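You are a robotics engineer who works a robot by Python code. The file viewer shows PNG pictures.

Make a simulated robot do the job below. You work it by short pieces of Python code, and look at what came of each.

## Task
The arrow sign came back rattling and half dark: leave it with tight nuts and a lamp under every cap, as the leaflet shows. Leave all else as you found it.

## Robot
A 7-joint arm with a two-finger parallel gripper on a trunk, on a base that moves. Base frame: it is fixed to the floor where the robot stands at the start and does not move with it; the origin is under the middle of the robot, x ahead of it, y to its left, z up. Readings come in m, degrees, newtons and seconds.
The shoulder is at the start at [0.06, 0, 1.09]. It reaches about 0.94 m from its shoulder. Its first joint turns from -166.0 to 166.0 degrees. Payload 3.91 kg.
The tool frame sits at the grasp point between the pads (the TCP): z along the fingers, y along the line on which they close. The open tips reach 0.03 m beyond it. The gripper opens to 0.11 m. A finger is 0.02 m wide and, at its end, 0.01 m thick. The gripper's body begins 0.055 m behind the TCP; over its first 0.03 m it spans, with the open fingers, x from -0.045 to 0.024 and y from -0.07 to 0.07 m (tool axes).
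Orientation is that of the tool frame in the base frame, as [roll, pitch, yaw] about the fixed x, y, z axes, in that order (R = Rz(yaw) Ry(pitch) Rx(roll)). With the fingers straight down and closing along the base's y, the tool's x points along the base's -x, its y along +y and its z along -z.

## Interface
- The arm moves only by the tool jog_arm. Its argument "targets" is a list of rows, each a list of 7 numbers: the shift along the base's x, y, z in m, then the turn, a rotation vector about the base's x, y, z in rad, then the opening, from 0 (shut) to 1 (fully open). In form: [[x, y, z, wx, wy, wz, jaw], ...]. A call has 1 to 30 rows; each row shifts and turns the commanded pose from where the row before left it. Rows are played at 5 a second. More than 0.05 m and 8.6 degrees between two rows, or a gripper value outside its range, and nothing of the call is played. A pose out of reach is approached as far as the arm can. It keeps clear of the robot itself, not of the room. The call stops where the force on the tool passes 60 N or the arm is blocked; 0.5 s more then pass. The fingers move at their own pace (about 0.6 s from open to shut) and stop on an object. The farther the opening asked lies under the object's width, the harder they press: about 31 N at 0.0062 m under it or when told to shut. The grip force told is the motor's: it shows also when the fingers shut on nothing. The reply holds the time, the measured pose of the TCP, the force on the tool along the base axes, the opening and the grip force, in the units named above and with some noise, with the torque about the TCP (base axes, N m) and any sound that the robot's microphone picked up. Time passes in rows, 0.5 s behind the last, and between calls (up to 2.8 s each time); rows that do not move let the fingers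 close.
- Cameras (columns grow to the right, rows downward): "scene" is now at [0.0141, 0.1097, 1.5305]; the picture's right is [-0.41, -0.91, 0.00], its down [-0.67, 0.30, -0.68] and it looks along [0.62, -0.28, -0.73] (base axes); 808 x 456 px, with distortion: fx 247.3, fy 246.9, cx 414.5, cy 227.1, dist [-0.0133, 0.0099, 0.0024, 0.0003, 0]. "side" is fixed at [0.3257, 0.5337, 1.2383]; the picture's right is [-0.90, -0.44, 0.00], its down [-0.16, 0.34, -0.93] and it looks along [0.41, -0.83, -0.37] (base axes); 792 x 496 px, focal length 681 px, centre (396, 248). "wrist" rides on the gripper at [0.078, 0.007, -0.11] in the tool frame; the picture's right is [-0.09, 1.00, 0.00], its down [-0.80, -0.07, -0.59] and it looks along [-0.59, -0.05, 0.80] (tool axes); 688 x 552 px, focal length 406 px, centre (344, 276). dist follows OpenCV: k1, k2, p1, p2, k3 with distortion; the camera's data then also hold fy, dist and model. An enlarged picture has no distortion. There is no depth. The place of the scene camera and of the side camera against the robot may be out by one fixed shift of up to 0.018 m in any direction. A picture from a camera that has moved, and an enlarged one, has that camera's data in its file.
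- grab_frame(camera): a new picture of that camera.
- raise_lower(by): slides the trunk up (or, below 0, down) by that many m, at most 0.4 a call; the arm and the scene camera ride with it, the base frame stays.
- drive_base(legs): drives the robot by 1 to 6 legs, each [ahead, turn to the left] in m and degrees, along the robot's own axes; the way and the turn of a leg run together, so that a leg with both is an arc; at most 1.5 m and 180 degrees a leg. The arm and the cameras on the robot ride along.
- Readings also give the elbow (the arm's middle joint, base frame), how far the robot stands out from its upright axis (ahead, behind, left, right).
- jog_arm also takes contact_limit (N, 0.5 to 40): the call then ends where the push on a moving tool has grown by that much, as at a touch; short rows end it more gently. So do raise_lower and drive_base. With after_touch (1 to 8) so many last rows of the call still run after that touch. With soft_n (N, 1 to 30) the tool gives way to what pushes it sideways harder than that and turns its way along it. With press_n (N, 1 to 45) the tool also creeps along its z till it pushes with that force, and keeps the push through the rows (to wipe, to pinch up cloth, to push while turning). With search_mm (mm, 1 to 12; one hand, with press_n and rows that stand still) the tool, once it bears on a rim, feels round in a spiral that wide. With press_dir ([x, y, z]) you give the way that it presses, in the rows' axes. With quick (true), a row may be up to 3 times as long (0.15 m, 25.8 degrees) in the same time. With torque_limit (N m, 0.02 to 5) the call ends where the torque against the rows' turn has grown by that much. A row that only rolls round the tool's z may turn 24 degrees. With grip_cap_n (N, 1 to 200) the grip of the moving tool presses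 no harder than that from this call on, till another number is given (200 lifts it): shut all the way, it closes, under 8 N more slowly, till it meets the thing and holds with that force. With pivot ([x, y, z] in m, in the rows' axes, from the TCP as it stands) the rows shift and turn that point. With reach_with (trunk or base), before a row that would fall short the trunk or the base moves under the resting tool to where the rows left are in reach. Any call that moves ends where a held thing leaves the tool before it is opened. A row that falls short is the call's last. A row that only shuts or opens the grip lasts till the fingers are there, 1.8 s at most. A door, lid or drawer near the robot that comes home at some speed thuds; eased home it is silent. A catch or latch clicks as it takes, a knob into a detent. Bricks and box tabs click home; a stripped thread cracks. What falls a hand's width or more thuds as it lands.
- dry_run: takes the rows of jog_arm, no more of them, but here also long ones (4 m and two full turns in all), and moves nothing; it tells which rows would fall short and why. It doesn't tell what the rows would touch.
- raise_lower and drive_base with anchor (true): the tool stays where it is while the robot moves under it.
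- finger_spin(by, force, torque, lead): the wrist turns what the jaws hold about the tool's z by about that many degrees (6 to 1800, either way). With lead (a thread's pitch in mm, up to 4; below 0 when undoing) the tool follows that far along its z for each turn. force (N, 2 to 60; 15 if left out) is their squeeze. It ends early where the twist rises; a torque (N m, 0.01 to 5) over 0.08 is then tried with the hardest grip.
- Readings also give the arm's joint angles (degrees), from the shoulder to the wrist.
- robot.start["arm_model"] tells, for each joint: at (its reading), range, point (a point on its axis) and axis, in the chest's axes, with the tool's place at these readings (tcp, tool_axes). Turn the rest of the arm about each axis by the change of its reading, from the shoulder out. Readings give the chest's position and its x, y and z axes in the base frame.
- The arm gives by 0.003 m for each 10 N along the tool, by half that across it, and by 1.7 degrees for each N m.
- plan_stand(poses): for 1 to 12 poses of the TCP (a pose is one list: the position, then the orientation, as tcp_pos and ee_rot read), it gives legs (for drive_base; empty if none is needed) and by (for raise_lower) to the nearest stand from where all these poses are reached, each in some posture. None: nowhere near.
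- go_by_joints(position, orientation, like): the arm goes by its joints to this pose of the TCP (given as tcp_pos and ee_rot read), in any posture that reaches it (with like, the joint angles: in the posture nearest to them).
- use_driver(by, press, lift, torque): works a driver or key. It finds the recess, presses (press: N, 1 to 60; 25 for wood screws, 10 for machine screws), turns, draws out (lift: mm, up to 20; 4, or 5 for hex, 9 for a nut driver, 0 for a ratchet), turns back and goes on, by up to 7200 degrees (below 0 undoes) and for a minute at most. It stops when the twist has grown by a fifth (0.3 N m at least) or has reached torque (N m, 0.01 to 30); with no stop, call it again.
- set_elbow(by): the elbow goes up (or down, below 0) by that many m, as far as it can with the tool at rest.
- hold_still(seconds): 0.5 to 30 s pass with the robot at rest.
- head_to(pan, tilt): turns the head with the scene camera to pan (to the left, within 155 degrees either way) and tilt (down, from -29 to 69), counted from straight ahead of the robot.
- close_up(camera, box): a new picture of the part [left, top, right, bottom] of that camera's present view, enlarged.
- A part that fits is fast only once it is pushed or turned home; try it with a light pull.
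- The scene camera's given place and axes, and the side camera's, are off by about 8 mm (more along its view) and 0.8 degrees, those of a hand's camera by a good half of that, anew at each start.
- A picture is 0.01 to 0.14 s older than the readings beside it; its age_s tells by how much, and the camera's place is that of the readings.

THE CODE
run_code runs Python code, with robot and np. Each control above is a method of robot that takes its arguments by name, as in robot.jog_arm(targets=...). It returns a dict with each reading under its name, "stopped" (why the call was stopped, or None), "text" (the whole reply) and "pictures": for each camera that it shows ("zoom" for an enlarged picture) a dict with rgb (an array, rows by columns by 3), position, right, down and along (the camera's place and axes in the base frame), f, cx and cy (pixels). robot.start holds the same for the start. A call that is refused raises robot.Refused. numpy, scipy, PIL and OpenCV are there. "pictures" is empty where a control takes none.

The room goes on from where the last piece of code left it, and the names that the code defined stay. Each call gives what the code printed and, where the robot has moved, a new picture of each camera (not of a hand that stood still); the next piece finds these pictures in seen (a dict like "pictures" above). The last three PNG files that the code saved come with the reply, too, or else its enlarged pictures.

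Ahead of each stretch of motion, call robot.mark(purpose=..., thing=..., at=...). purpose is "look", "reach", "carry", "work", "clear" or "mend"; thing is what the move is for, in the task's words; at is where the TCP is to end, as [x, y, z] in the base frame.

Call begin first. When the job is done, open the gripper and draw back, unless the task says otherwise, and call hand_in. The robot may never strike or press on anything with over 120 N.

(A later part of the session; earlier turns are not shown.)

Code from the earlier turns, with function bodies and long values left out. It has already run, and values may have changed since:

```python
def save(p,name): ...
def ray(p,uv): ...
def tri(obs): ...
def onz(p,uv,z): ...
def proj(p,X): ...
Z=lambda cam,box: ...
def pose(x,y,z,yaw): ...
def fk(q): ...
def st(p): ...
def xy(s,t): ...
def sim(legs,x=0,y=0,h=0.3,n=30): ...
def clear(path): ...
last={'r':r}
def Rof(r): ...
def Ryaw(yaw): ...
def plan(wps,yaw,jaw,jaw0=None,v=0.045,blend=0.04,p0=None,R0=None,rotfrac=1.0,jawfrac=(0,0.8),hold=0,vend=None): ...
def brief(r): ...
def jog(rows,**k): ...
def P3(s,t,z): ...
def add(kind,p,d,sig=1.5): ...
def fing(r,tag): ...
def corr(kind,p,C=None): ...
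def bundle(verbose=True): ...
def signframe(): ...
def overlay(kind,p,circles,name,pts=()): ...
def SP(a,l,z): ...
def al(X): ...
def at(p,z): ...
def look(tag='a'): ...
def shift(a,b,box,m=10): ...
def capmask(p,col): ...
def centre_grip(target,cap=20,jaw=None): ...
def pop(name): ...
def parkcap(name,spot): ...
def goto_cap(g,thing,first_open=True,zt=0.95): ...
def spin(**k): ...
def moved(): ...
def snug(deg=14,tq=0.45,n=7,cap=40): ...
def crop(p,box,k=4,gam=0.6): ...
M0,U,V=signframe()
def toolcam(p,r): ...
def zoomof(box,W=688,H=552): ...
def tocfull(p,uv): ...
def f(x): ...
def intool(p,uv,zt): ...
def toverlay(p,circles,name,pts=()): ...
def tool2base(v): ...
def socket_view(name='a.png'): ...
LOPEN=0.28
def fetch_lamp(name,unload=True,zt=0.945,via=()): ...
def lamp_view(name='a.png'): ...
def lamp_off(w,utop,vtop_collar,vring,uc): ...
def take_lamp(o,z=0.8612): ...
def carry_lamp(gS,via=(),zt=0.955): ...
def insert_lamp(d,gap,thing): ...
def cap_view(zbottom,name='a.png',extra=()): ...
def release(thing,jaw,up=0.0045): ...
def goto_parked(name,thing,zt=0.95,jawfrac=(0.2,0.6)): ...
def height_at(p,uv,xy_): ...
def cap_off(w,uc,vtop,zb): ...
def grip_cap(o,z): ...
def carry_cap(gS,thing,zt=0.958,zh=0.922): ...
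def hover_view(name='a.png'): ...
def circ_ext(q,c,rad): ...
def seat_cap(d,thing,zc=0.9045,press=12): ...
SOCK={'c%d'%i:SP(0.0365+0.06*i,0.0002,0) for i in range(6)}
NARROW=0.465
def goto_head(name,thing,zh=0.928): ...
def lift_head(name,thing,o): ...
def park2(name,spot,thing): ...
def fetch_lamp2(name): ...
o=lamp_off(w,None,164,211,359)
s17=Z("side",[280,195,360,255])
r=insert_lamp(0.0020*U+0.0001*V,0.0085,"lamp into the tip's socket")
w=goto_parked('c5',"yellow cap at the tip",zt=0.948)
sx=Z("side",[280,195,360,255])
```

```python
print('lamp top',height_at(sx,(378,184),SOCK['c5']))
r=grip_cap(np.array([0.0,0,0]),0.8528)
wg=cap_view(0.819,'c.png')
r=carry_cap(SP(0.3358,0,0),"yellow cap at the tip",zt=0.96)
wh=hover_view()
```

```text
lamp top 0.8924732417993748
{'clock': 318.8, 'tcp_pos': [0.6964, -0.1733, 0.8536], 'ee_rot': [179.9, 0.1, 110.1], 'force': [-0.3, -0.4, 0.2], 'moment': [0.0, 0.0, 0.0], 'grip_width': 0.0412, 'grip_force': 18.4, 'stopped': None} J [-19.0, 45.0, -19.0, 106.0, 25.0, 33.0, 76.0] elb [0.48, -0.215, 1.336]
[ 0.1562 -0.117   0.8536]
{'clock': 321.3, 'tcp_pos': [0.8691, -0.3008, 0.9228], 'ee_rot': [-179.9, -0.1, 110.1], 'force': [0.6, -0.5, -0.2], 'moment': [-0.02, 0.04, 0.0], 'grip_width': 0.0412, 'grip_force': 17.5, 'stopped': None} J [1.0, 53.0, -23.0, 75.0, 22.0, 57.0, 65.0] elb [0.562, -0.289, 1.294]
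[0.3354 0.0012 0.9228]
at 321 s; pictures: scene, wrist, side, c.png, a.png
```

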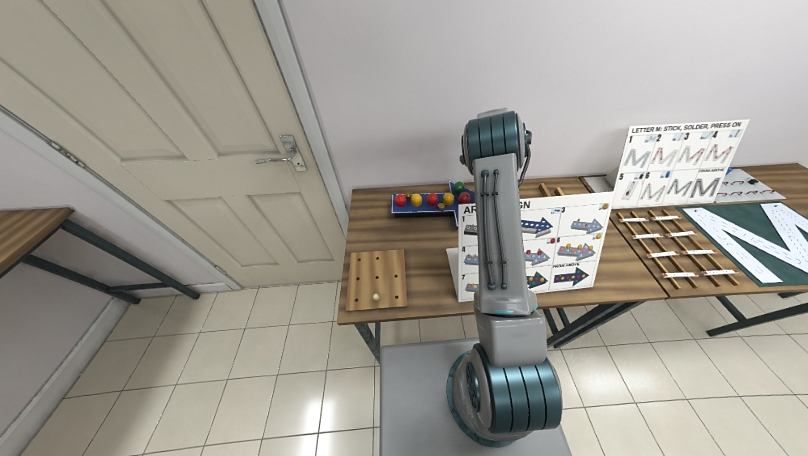

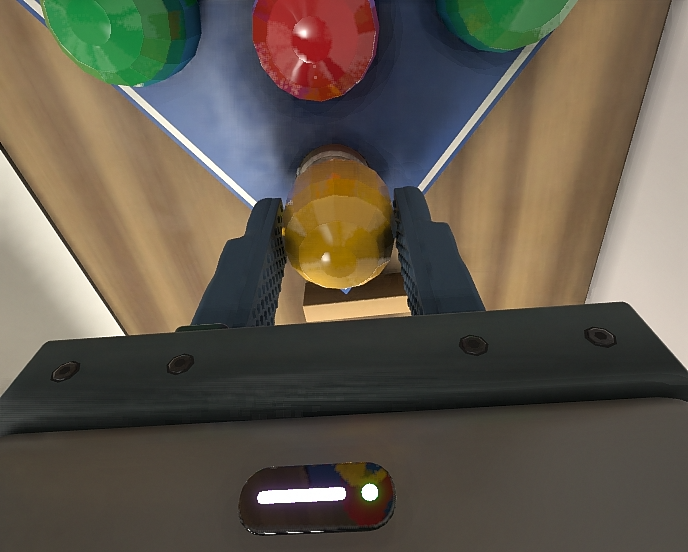

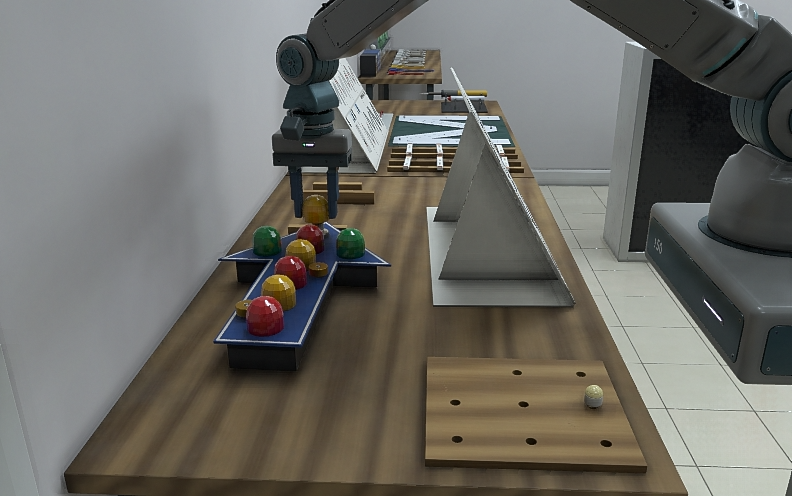

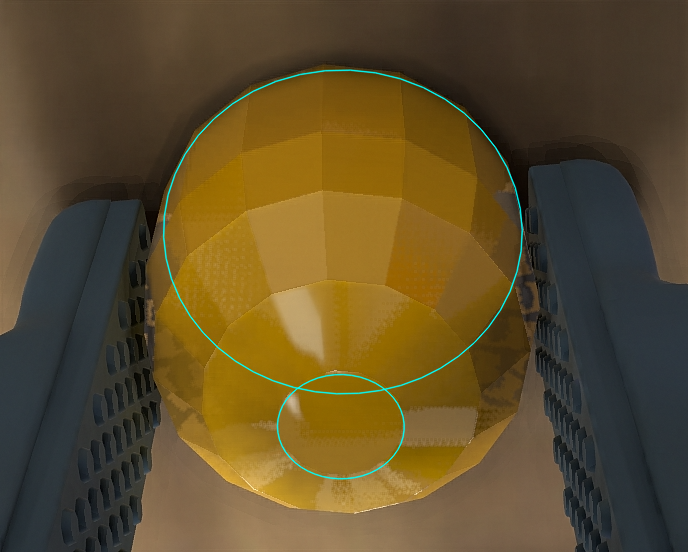

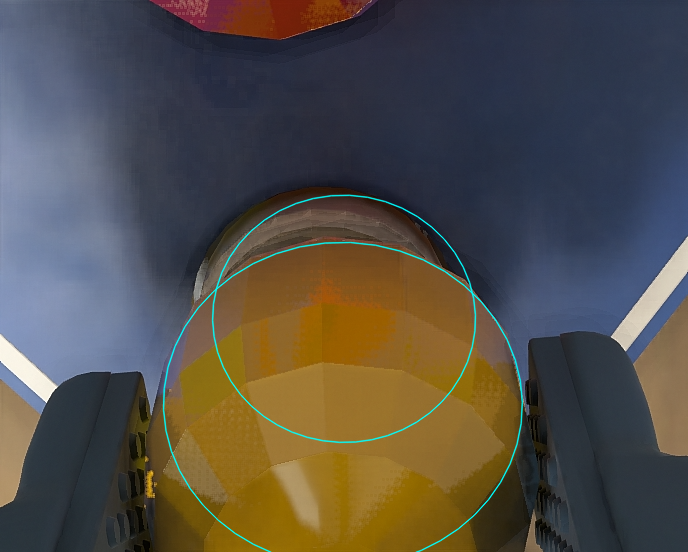

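```python
d=tool2base([0.0007,-0.0026,0]);d[2]=0
r=seat_cap(d,"yellow cap at the tip",zc=0.905)
assert 'snap' in r['text']
release("yellow cap at the tip",NARROW,up=0.0065)
w=goto_head('gf',"far green cap")
save(Z("side",[225,195,355,280]),'b.png')
```

```text
{'clock': 322.2, 'tcp_pos': [0.8674, -0.3013, 0.906], 'ee_rot': [-179.8, -0.2, 110.2], 'force': [0.0, 0.6, -0.2], 'moment': [0.02, 0.0, 0.01], 'grip_width': 0.0412, 'grip_force': 17.8, 'stopped': None} J [1.0, 54.0, -22.0, 76.0, 22.0, 54.0, 65.0] elb [0.562, -0.29, 1.284]
[ 0.3353 -0.0006  0.906 ]
{'clock': 323.6, 'tcp_pos': [0.8664, -0.3016, 0.8964], 'ee_rot': [179.9, 0.0, 110.1], 'force': [0.6, -1.2, 12.0], 'moment': [-0.02, 0.05, 0.01], 'grip_width': 0.0412, 'grip_force': 18.4, 'stopped': None} J [1.0, 55.0, -22.0, 76.0, 23.0, 54.0, 65.0] elb [0.566, -0.291, 1.278]
   >> ['mean force: [-0.26, -0.43, 7.39]', 'heard: snap']
[ 0.3352 -0.0017  0.8964]
{'clock': 324.3, 'tcp_pos': [0.8684, -0.3009, 0.8968], 'ee_rot': [-180.0, 0.0, 110.2], 'force': [0.1, 1.1, 0.1], 'moment': [0.02, -0.03, -0.02], 'grip_width': 0.0511, 'grip_force': 0.1, 'stopped': None} J [1.0, 55.0, -22.0, 76.0, 23.0, 54.0, 65.0] elb [0.562, -0.289, 1.281]
{'clock': 326.1, 'tcp_pos': [0.8969, -0.2131, 0.9268], 'ee_rot': [-180.0, 0.0, 110.2], 'force': [0.0, -0.2, 0.0], 'moment': [0.01, -0.02, 0.02], 'grip_width': 0.0511, 'grip_force': 0.2, 'stopped': None} J [-4.0, 60.0, -23.0, 59.0, 22.0, 65.0, 75.0] elb [0.567, -0.255, 1.25]
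[0.2627 0.0575 0.9268]
at 326 s; pictures: scene, wrist, side, a.png, b.png
```

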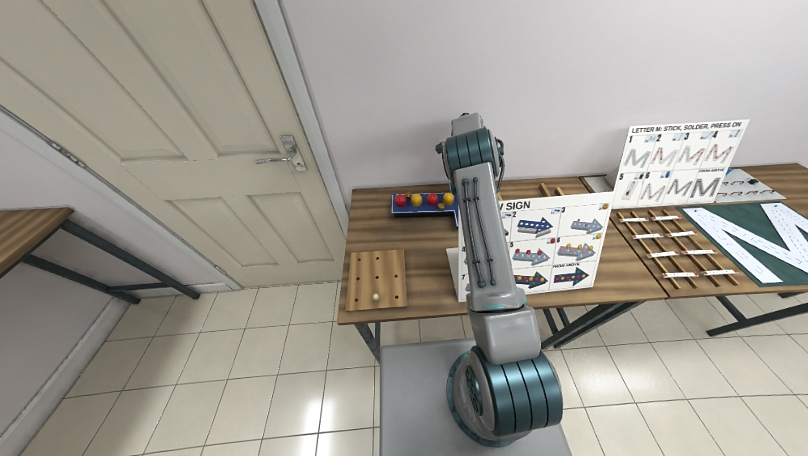

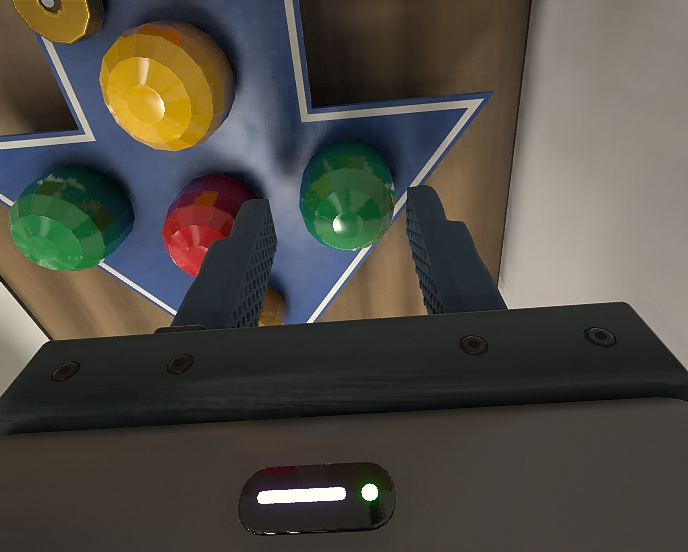

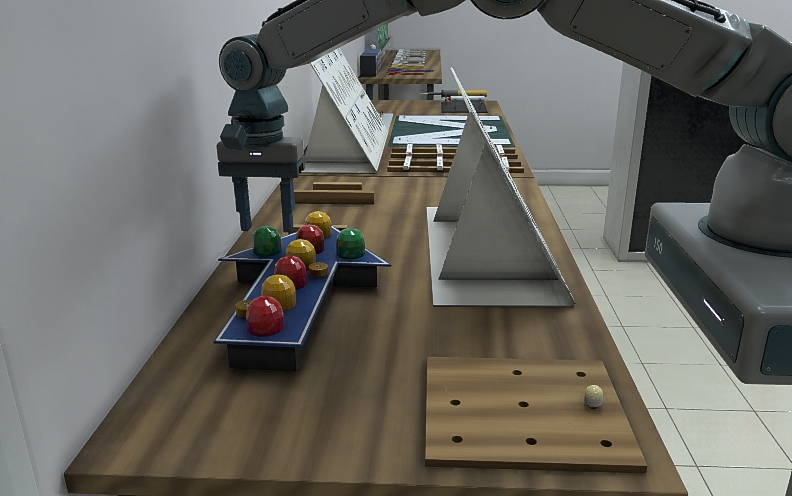

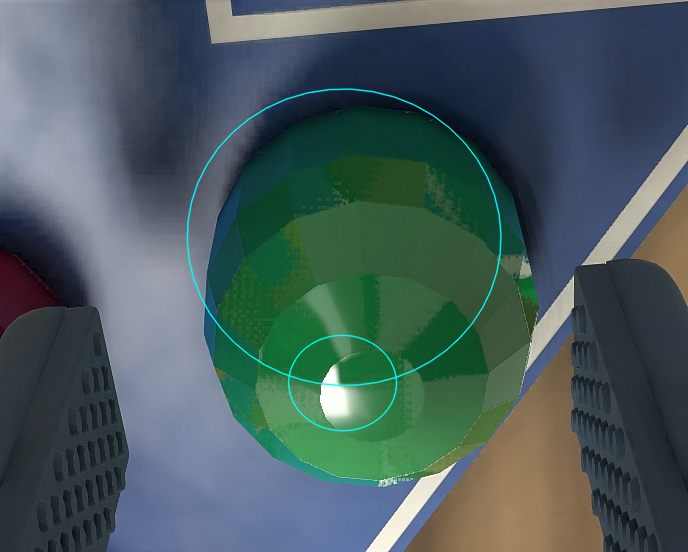

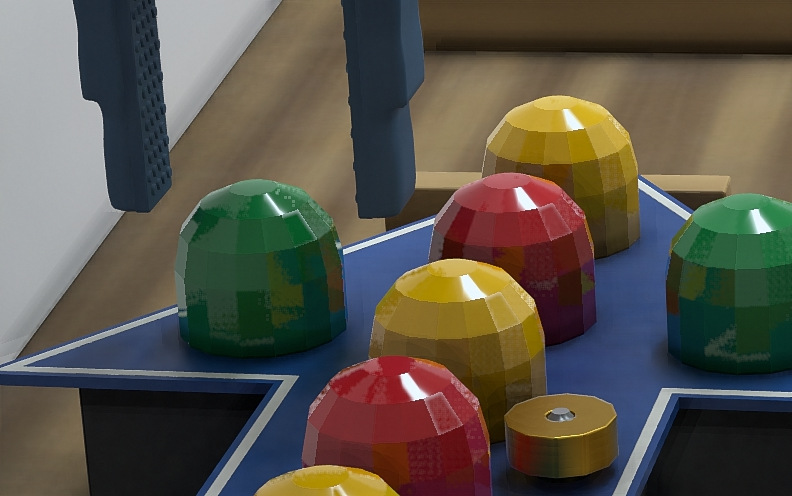

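```python
o=intool(w,(372,396),last['r']['tcp_pos'][2]-0.901);o[2]=0;print(o)
wh=lift_head('gf',"far green cap",o)
sx=Z("side",[215,190,325,270]);save(sx,'b.png')
```

```text
[-0.0018  0.0032  0.    ]
{'clock': 327.7, 'tcp_pos': [0.9018, -0.2142, 0.899], 'ee_rot': [-179.8, 0.1, 110.1], 'force': [0.0, 1.1, -0.2], 'moment': [0.01, -0.01, 0.01], 'grip_width': 0.0412, 'grip_force': 18.5, 'stopped': None} J [-3.0, 63.0, -22.0, 58.0, 22.0, 63.0, 75.0] elb [0.577, -0.259, 1.233]
[0.2654 0.0617 0.899 ]
grip at [0.2654 0.0617 0.899 ]
{'clock': 328.7, 'tcp_pos': [0.9027, -0.2139, 0.9078], 'ee_rot': [-179.8, 0.1, 110.1], 'force': [0.1, 0.1, -0.7], 'moment': [0.03, -0.01, 0.01], 'grip_width': 0.0412, 'grip_force': 18.1, 'stopped': None} J [-3.0, 62.0, -22.0, 58.0, 22.0, 64.0, 75.0] elb [0.575, -0.258, 1.24]
   >> ['heard: pop']
{'clock': 329.5, 'tcp_pos': [0.9005, -0.2154, 0.9405], 'ee_rot': [-179.9, 0.1, 110.1], 'force': [0.0, -0.3, -0.1], 'moment': [-0.02, -0.03, 0.01], 'grip_width': 0.0412, 'grip_force': 18.2, 'stopped': None} J [-3.0, 60.0, -23.0, 58.0, 21.0, 66.0, 75.0] elb [0.57, -0.258, 1.253]
[0.2661 0.0601 0.9405]
at 330 s; pictures: scene, wrist, side, c.png, a.png, b.png
```

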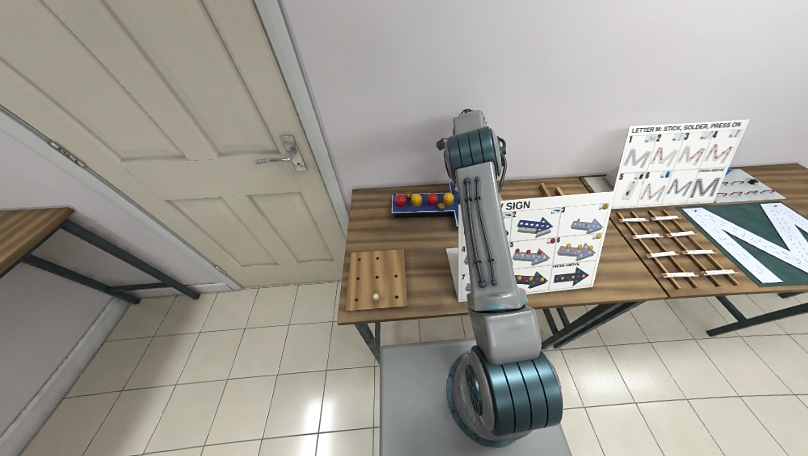

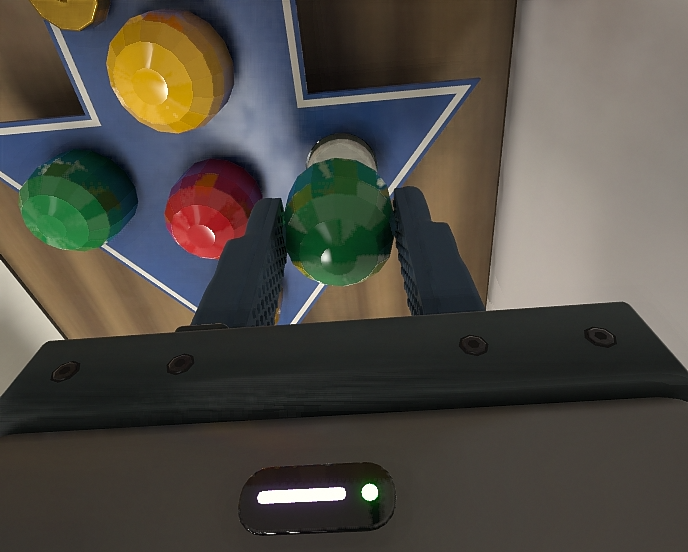

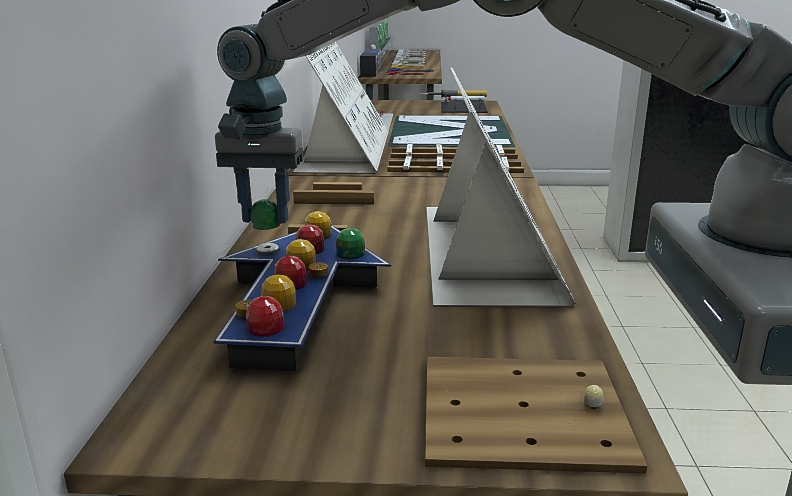

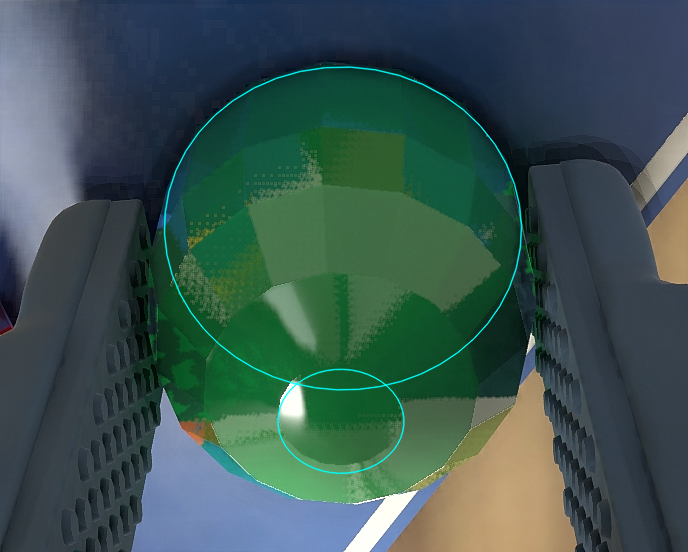

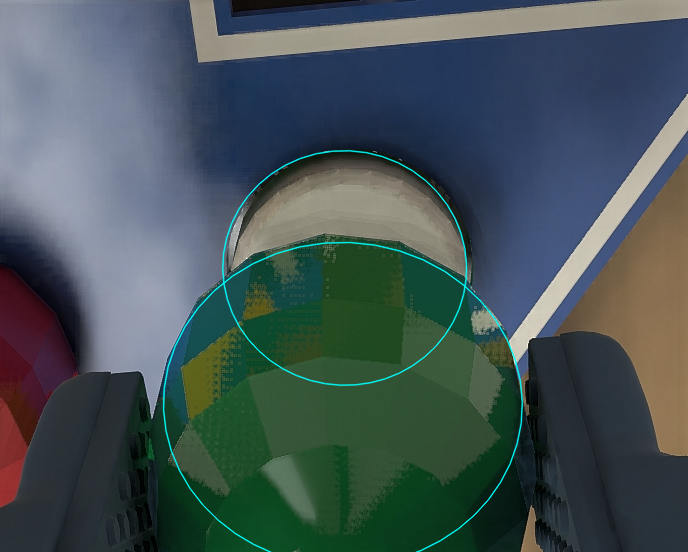

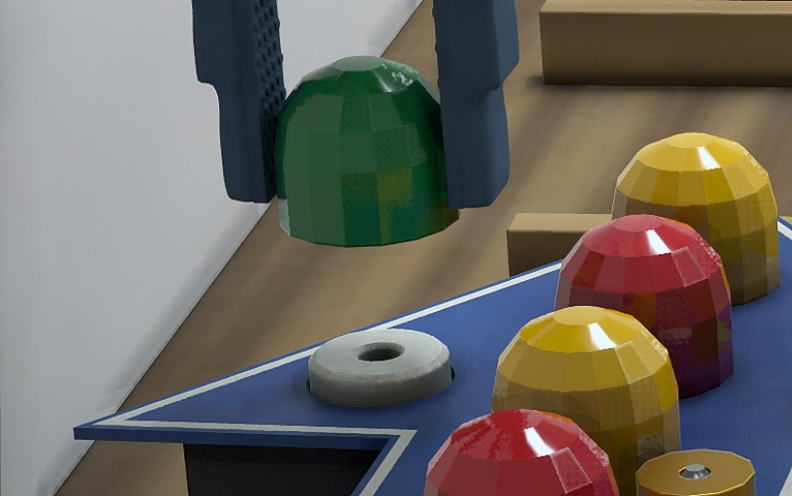

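```python
SOCK['gf']=SP(0.2655,0.0608,0)
r=park2('gf',SP(0.135,-0.115,0),"far green cap")
assert r['stopped']
w=fetch_lamp2('L4')
```

```text
{'clock': 331.8, 'tcp_pos': [0.6924, -0.1526, 0.8604], 'ee_rot': [179.7, -0.4, 110.1], 'force': [-0.6, 0.1, -0.4], 'moment': [0.02, 0.01, 0.03], 'grip_width': 0.0412, 'grip_force': 18.1, 'stopped': None} J [-21.0, 45.0, -19.0, 105.0, 25.0, 34.0, 79.0] elb [0.471, -0.207, 1.337]
{'clock': 333.0, 'tcp_pos': [0.6918, -0.1525, 0.8543], 'ee_rot': [179.8, -0.4, 110.1], 'force': [-0.4, -0.1, 1.9], 'moment': [0.02, -0.01, -0.01], 'grip_width': 0.0412, 'grip_force': 17.8, 'stopped': "stopped in row 4: the force on the tool changed by as much as was asked; the commanded pose now lies on the row's line, as far along as the tool got"} J [-20.0, 45.0, -19.0, 105.0, 25.0, 34.0, 78.0] elb [0.478, -0.205, 1.332]
   >> ["stopped in row 4: the force on the tool changed by as much as was asked; the commanded pose now lies on the row's line, as far along as the tool got"]
[ 0.1351 -0.1141  0.8543]
{'clock': 336.0, 'tcp_pos': [0.4019, -0.0741, 0.8866], 'ee_rot': [179.8, -0.2, 110.4], 'force': [0.2, -0.2, -0.2], 'moment': [-0.01, 0.0, 0.01], 'grip_width': 0.0307, 'grip_force': 0.0, 'stopped': None} J [-59.0, 29.0, -19.0, 134.0, 26.0, 20.0, 110.0] elb [0.296, -0.188, 1.406]
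[-0.0385 -0.3592  0.8866]
at 336 s; pictures: scene, wrist, side, a.png
```

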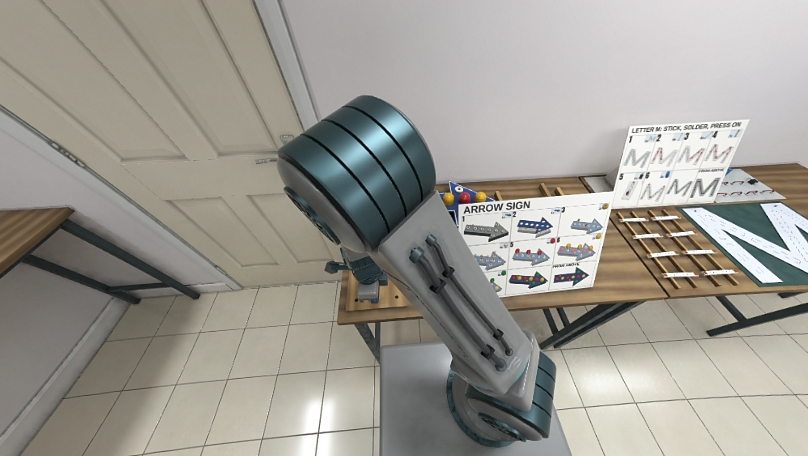

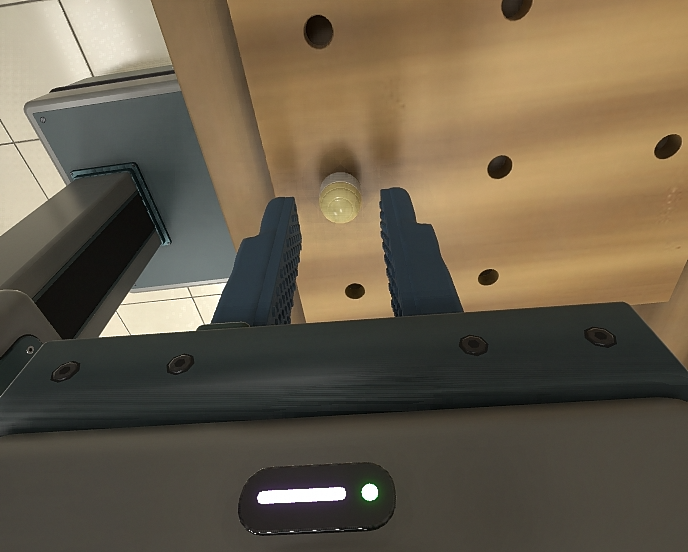

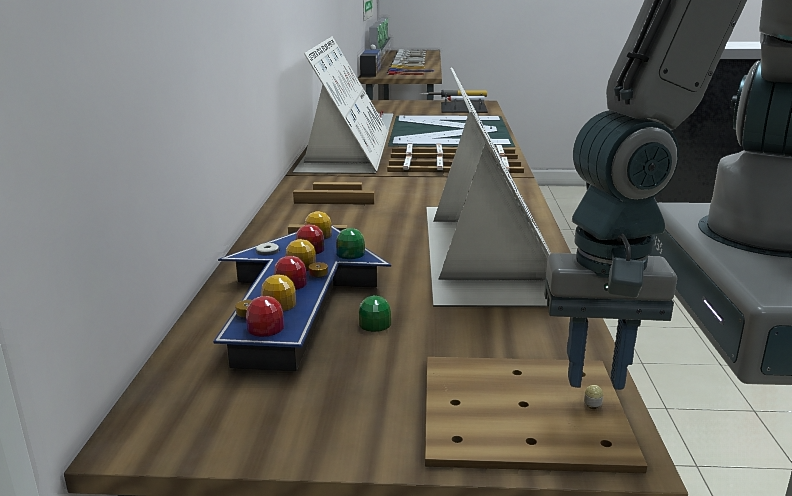

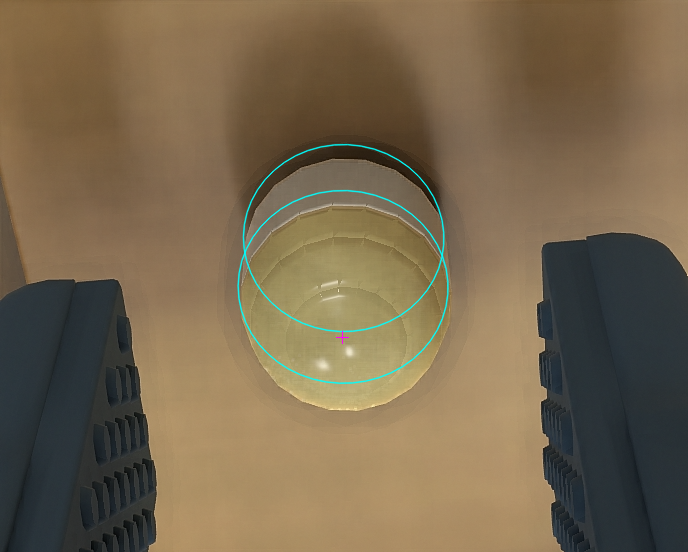

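```python
o=lamp_off(w,None,159,205,346);print(o)
r=take_lamp(o)
assert 0.016<r['grip_width']<0.0195 and r['stopped'] is None
w=carry_lamp(at(SOCK['gf'],0.921),zt=0.962)
s18=Z("side",[226,208,306,268]);save(s18,'b.png')
```

```text
[-0.0014  0.0002  0.    ]
{'clock': 337.5, 'tcp_pos': [0.4027, -0.0766, 0.8619], 'ee_rot': [-179.7, 0.4, 110.4], 'force': [-0.8, 0.8, -0.4], 'moment': [0.0, 0.02, -0.03], 'grip_width': 0.0169, 'grip_force': 10.1, 'stopped': None} J [-56.0, 32.0, -16.0, 134.0, 28.0, 18.0, 108.0] elb [0.308, -0.17, 1.392]
[-0.0358 -0.3593  0.8619]
{'clock': 341.3, 'tcp_pos': [0.9028, -0.2143, 0.9202], 'ee_rot': [179.8, -0.3, 110.0], 'force': [0.5, 0.3, -0.2], 'moment': [0.0, 0.02, -0.01], 'grip_width': 0.0171, 'grip_force': 15.0, 'stopped': None} J [-4.0, 62.0, -25.0, 58.0, 24.0, 65.0, 74.0] elb [0.572, -0.256, 1.24]
[0.2658 0.0626 0.9202]
at 341 s; pictures: scene, wrist, side, c.png, a.png, b.png
```

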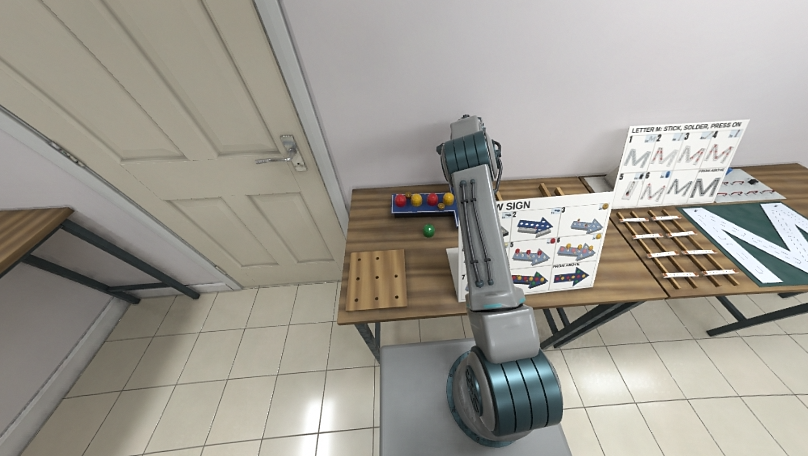

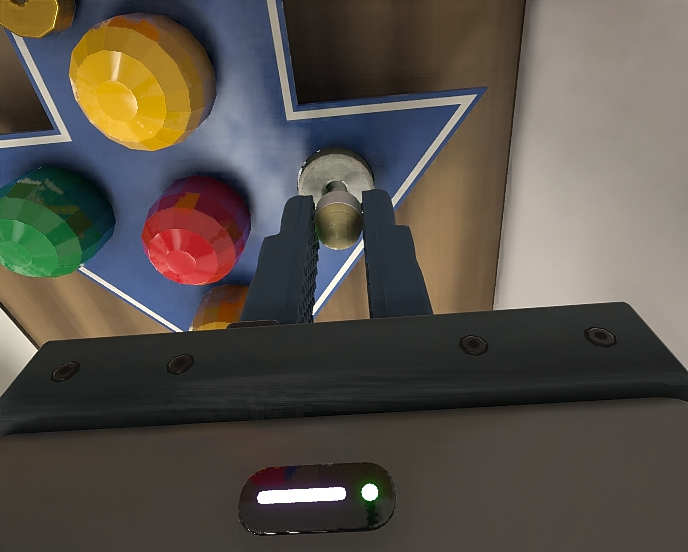

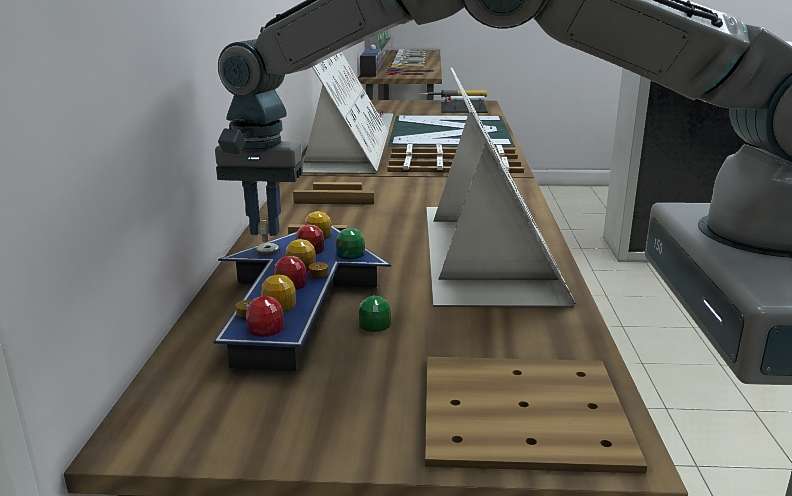

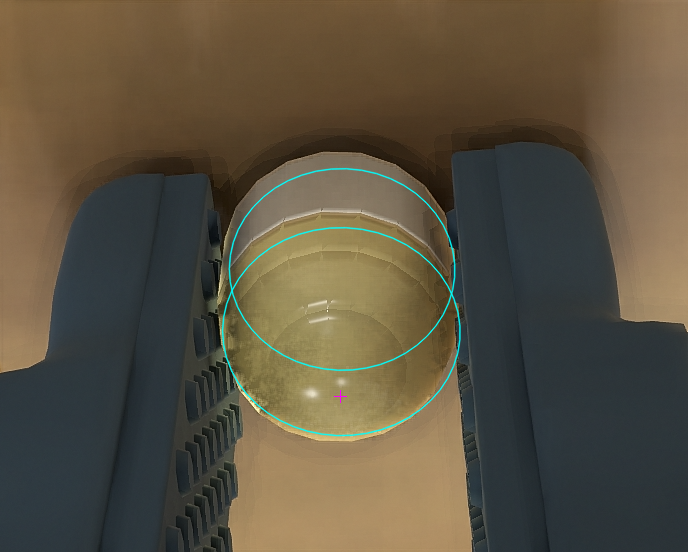

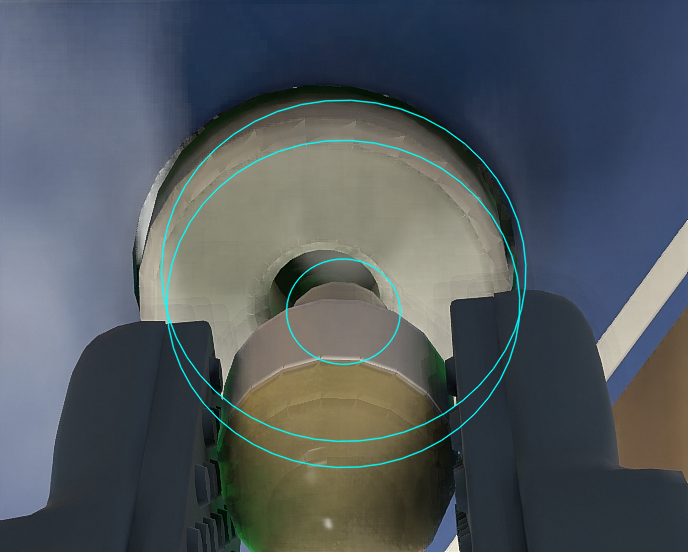

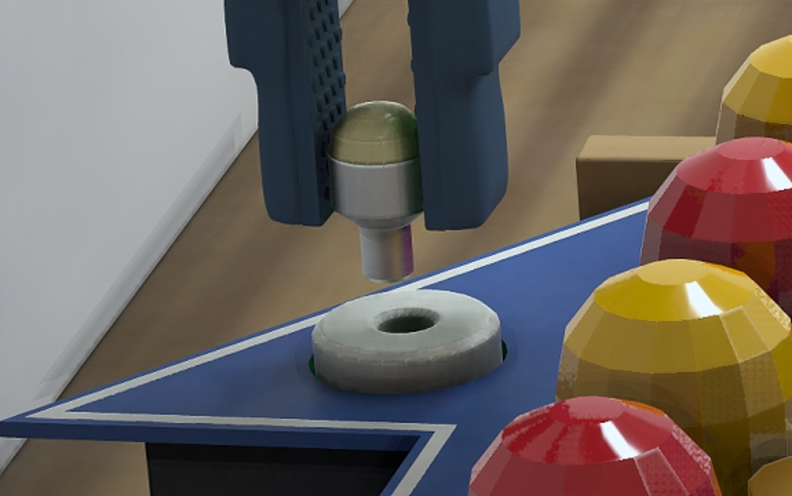

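```python
r=insert_lamp(0.0014*U-0.0017*V,0.0085,"lamp into the far green socket")
save(Z("side",[226,208,306,268]),'b.png')
```

```text
{'clock': 342.5, 'tcp_pos': [0.9015, -0.2174, 0.909], 'ee_rot': [179.7, -0.3, 110.0], 'force': [1.1, 0.5, 2.5], 'moment': [0.02, -0.06, -0.03], 'grip_width': 0.0171, 'grip_force': 14.9, 'stopped': None} J [-4.0, 62.0, -24.0, 59.0, 24.0, 63.0, 74.0] elb [0.573, -0.252, 1.239]
[0.2683 0.0603 0.909 ]
{'clock': 343.8, 'tcp_pos': [0.9017, -0.2157, 0.9019], 'ee_rot': [179.4, -0.1, 109.8], 'force': [2.4, -0.4, 12.0], 'moment': [0.0, -0.01, 0.02], 'grip_width': 0.0171, 'grip_force': 15.0, 'stopped': None} J [-4.0, 63.0, -24.0, 59.0, 25.0, 62.0, 74.0] elb [0.574, -0.252, 1.234]
   >> ['mean force: [1.12, 0.03, 5.8]', 'heard: snap']
[0.2668 0.0611 0.9019]
at 344 s; pictures: scene, wrist, side, b.png
```

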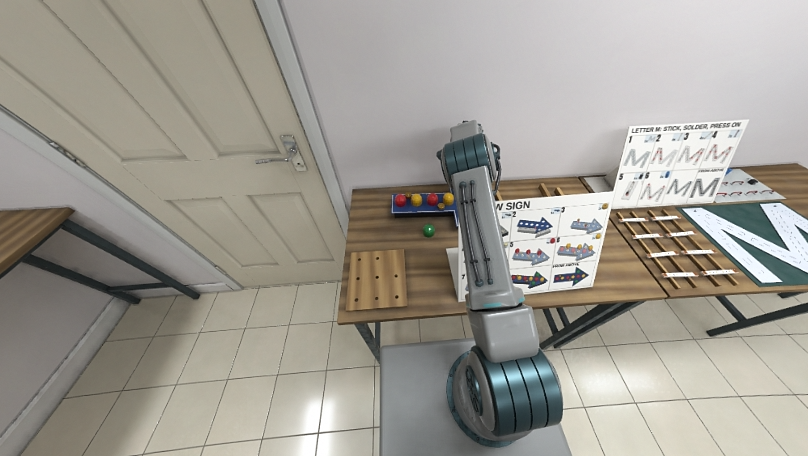

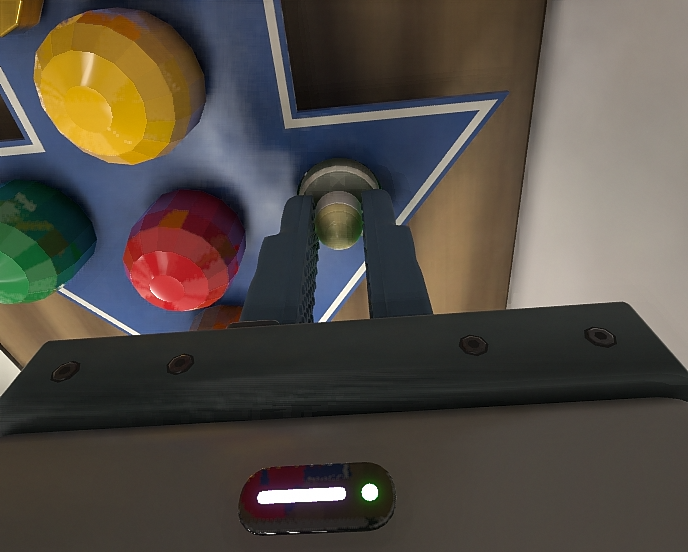

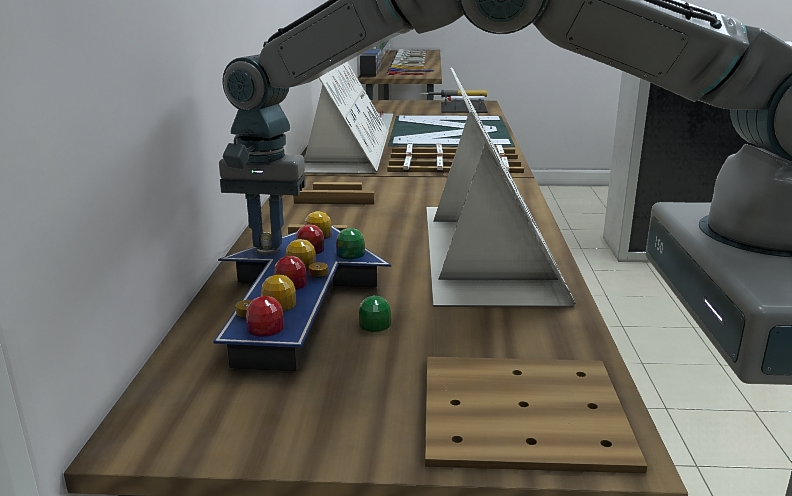

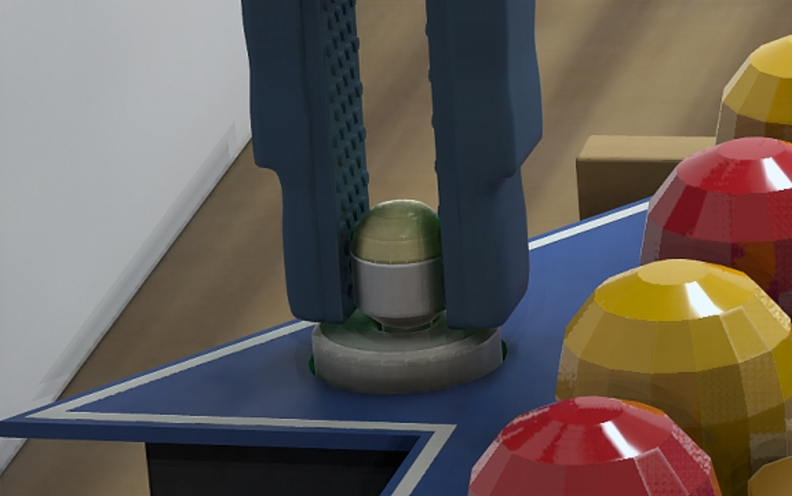

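```python
release("lamp",LOPEN,up=0.0065)
w=goto_parked('gf',"far green cap",zt=0.95)
sx=Z("side",[226,208,306,268]);save(sx,'b.png')
```

```text
{'clock': 344.8, 'tcp_pos': [0.9019, -0.2171, 0.9021], 'ee_rot': [180.0, -0.3, 109.9], 'force': [0.1, 0.9, -0.4], 'moment': [0.0, 0.0, -0.02], 'grip_width': 0.0313, 'grip_force': 0.1, 'stopped': None} J [-4.0, 63.0, -24.0, 58.0, 24.0, 63.0, 74.0] elb [0.574, -0.252, 1.234]
{'clock': 347.2, 'tcp_pos': [0.6907, -0.1524, 0.852], 'ee_rot': [179.9, 0.4, 110.3], 'force': [0.7, 0.0, 0.3], 'moment': [0.0, 0.0, -0.01], 'grip_width': 0.057, 'grip_force': 0.0, 'stopped': None} J [-23.0, 46.0, -21.0, 105.0, 27.0, 34.0, 78.0] elb [0.474, -0.197, 1.331]
[ 0.1346 -0.1151  0.852 ]
at 347 s; pictures: scene, wrist, side, a.png, b.png
```

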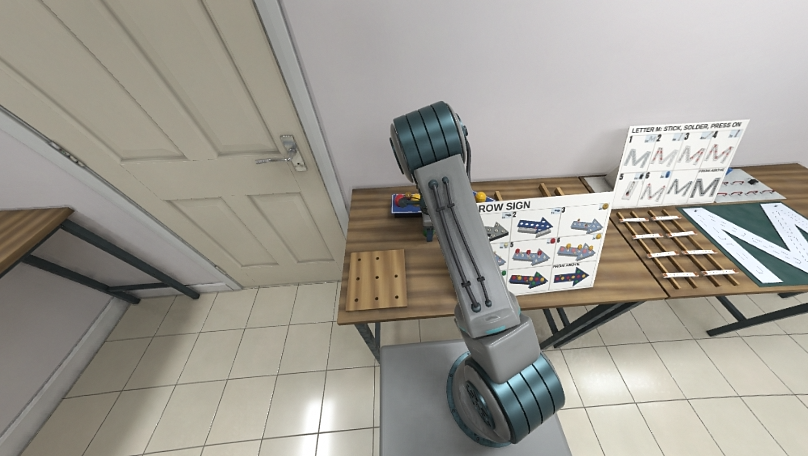

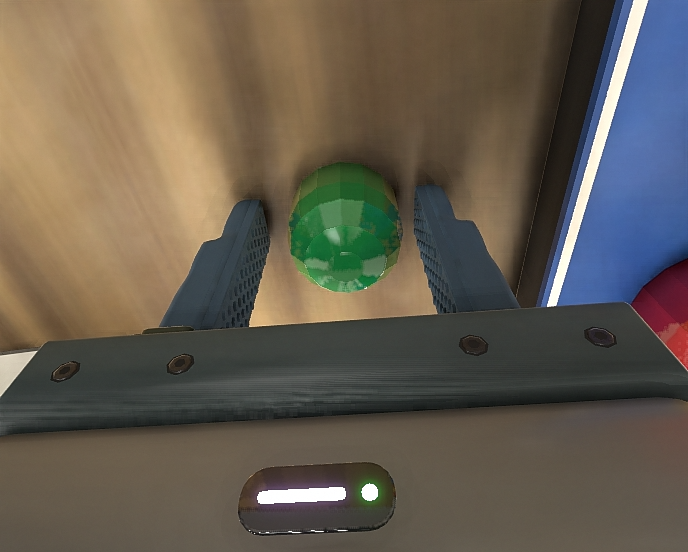

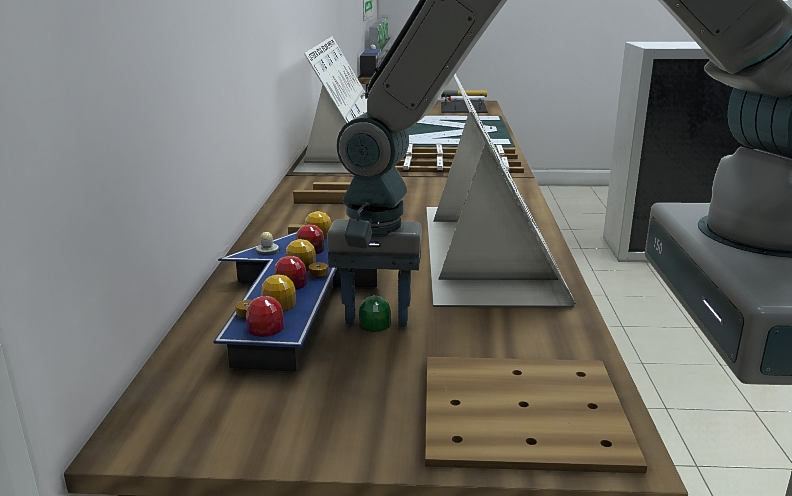

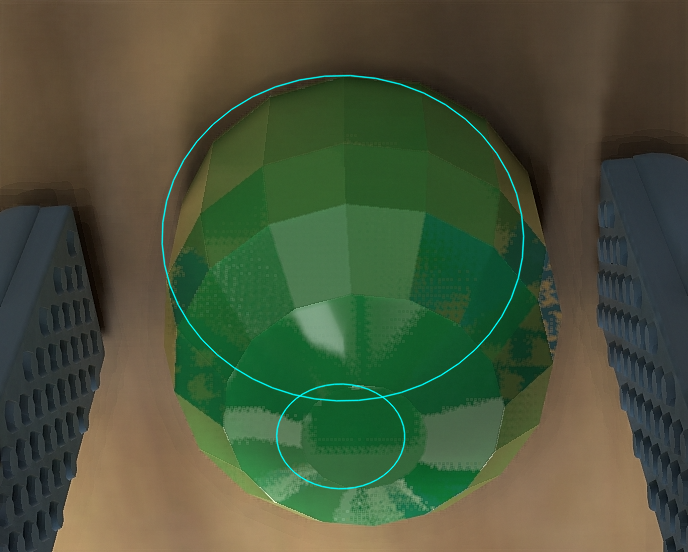

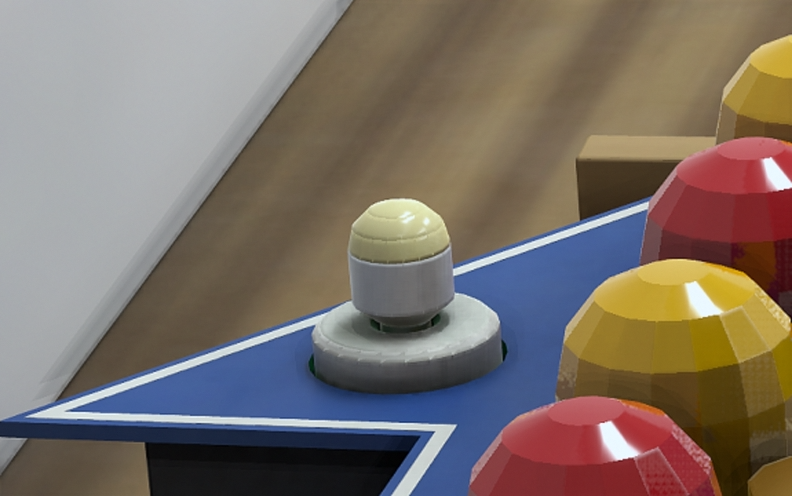

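```python
print('lamp top',height_at(sx,(399,198),SOCK['gf']))
r=grip_cap(np.array([-0.0003,0.0023,0]),0.853)
wg=cap_view(0.819,'c.png')
r=carry_cap(SP(0.2655,0.0605,0),"far green cap",zt=0.96)
wh=hover_view()
save(Z("side",[226,208,306,268]),'b.png')
```

```text
lamp top 0.8929964416010265
{'clock': 348.6, 'tcp_pos': [0.6923, -0.1516, 0.8546], 'ee_rot': [179.8, 0.4, 110.3], 'force': [-0.1, 0.0, 0.1], 'moment': [0.04, 0.0, -0.02], 'grip_width': 0.0413, 'grip_force': 17.6, 'stopped': None} J [-23.0, 46.0, -21.0, 105.0, 27.0, 34.0, 78.0] elb [0.474, -0.197, 1.331]
[ 0.1344 -0.1134  0.8546]
{'clock': 351.2, 'tcp_pos': [0.9025, -0.2137, 0.922], 'ee_rot': [-179.9, -0.2, 110.2], 'force': [0.5, 0.7, 0.6], 'moment': [-0.01, 0.01, -0.02], 'grip_width': 0.0413, 'grip_force': 17.7, 'stopped': None} J [-4.0, 62.0, -24.0, 57.0, 23.0, 65.0, 74.0] elb [0.572, -0.259, 1.24]
[0.2652 0.0625 0.922 ]
at 351 s; pictures: scene, wrist, side, c.png, a.png, b.png
```

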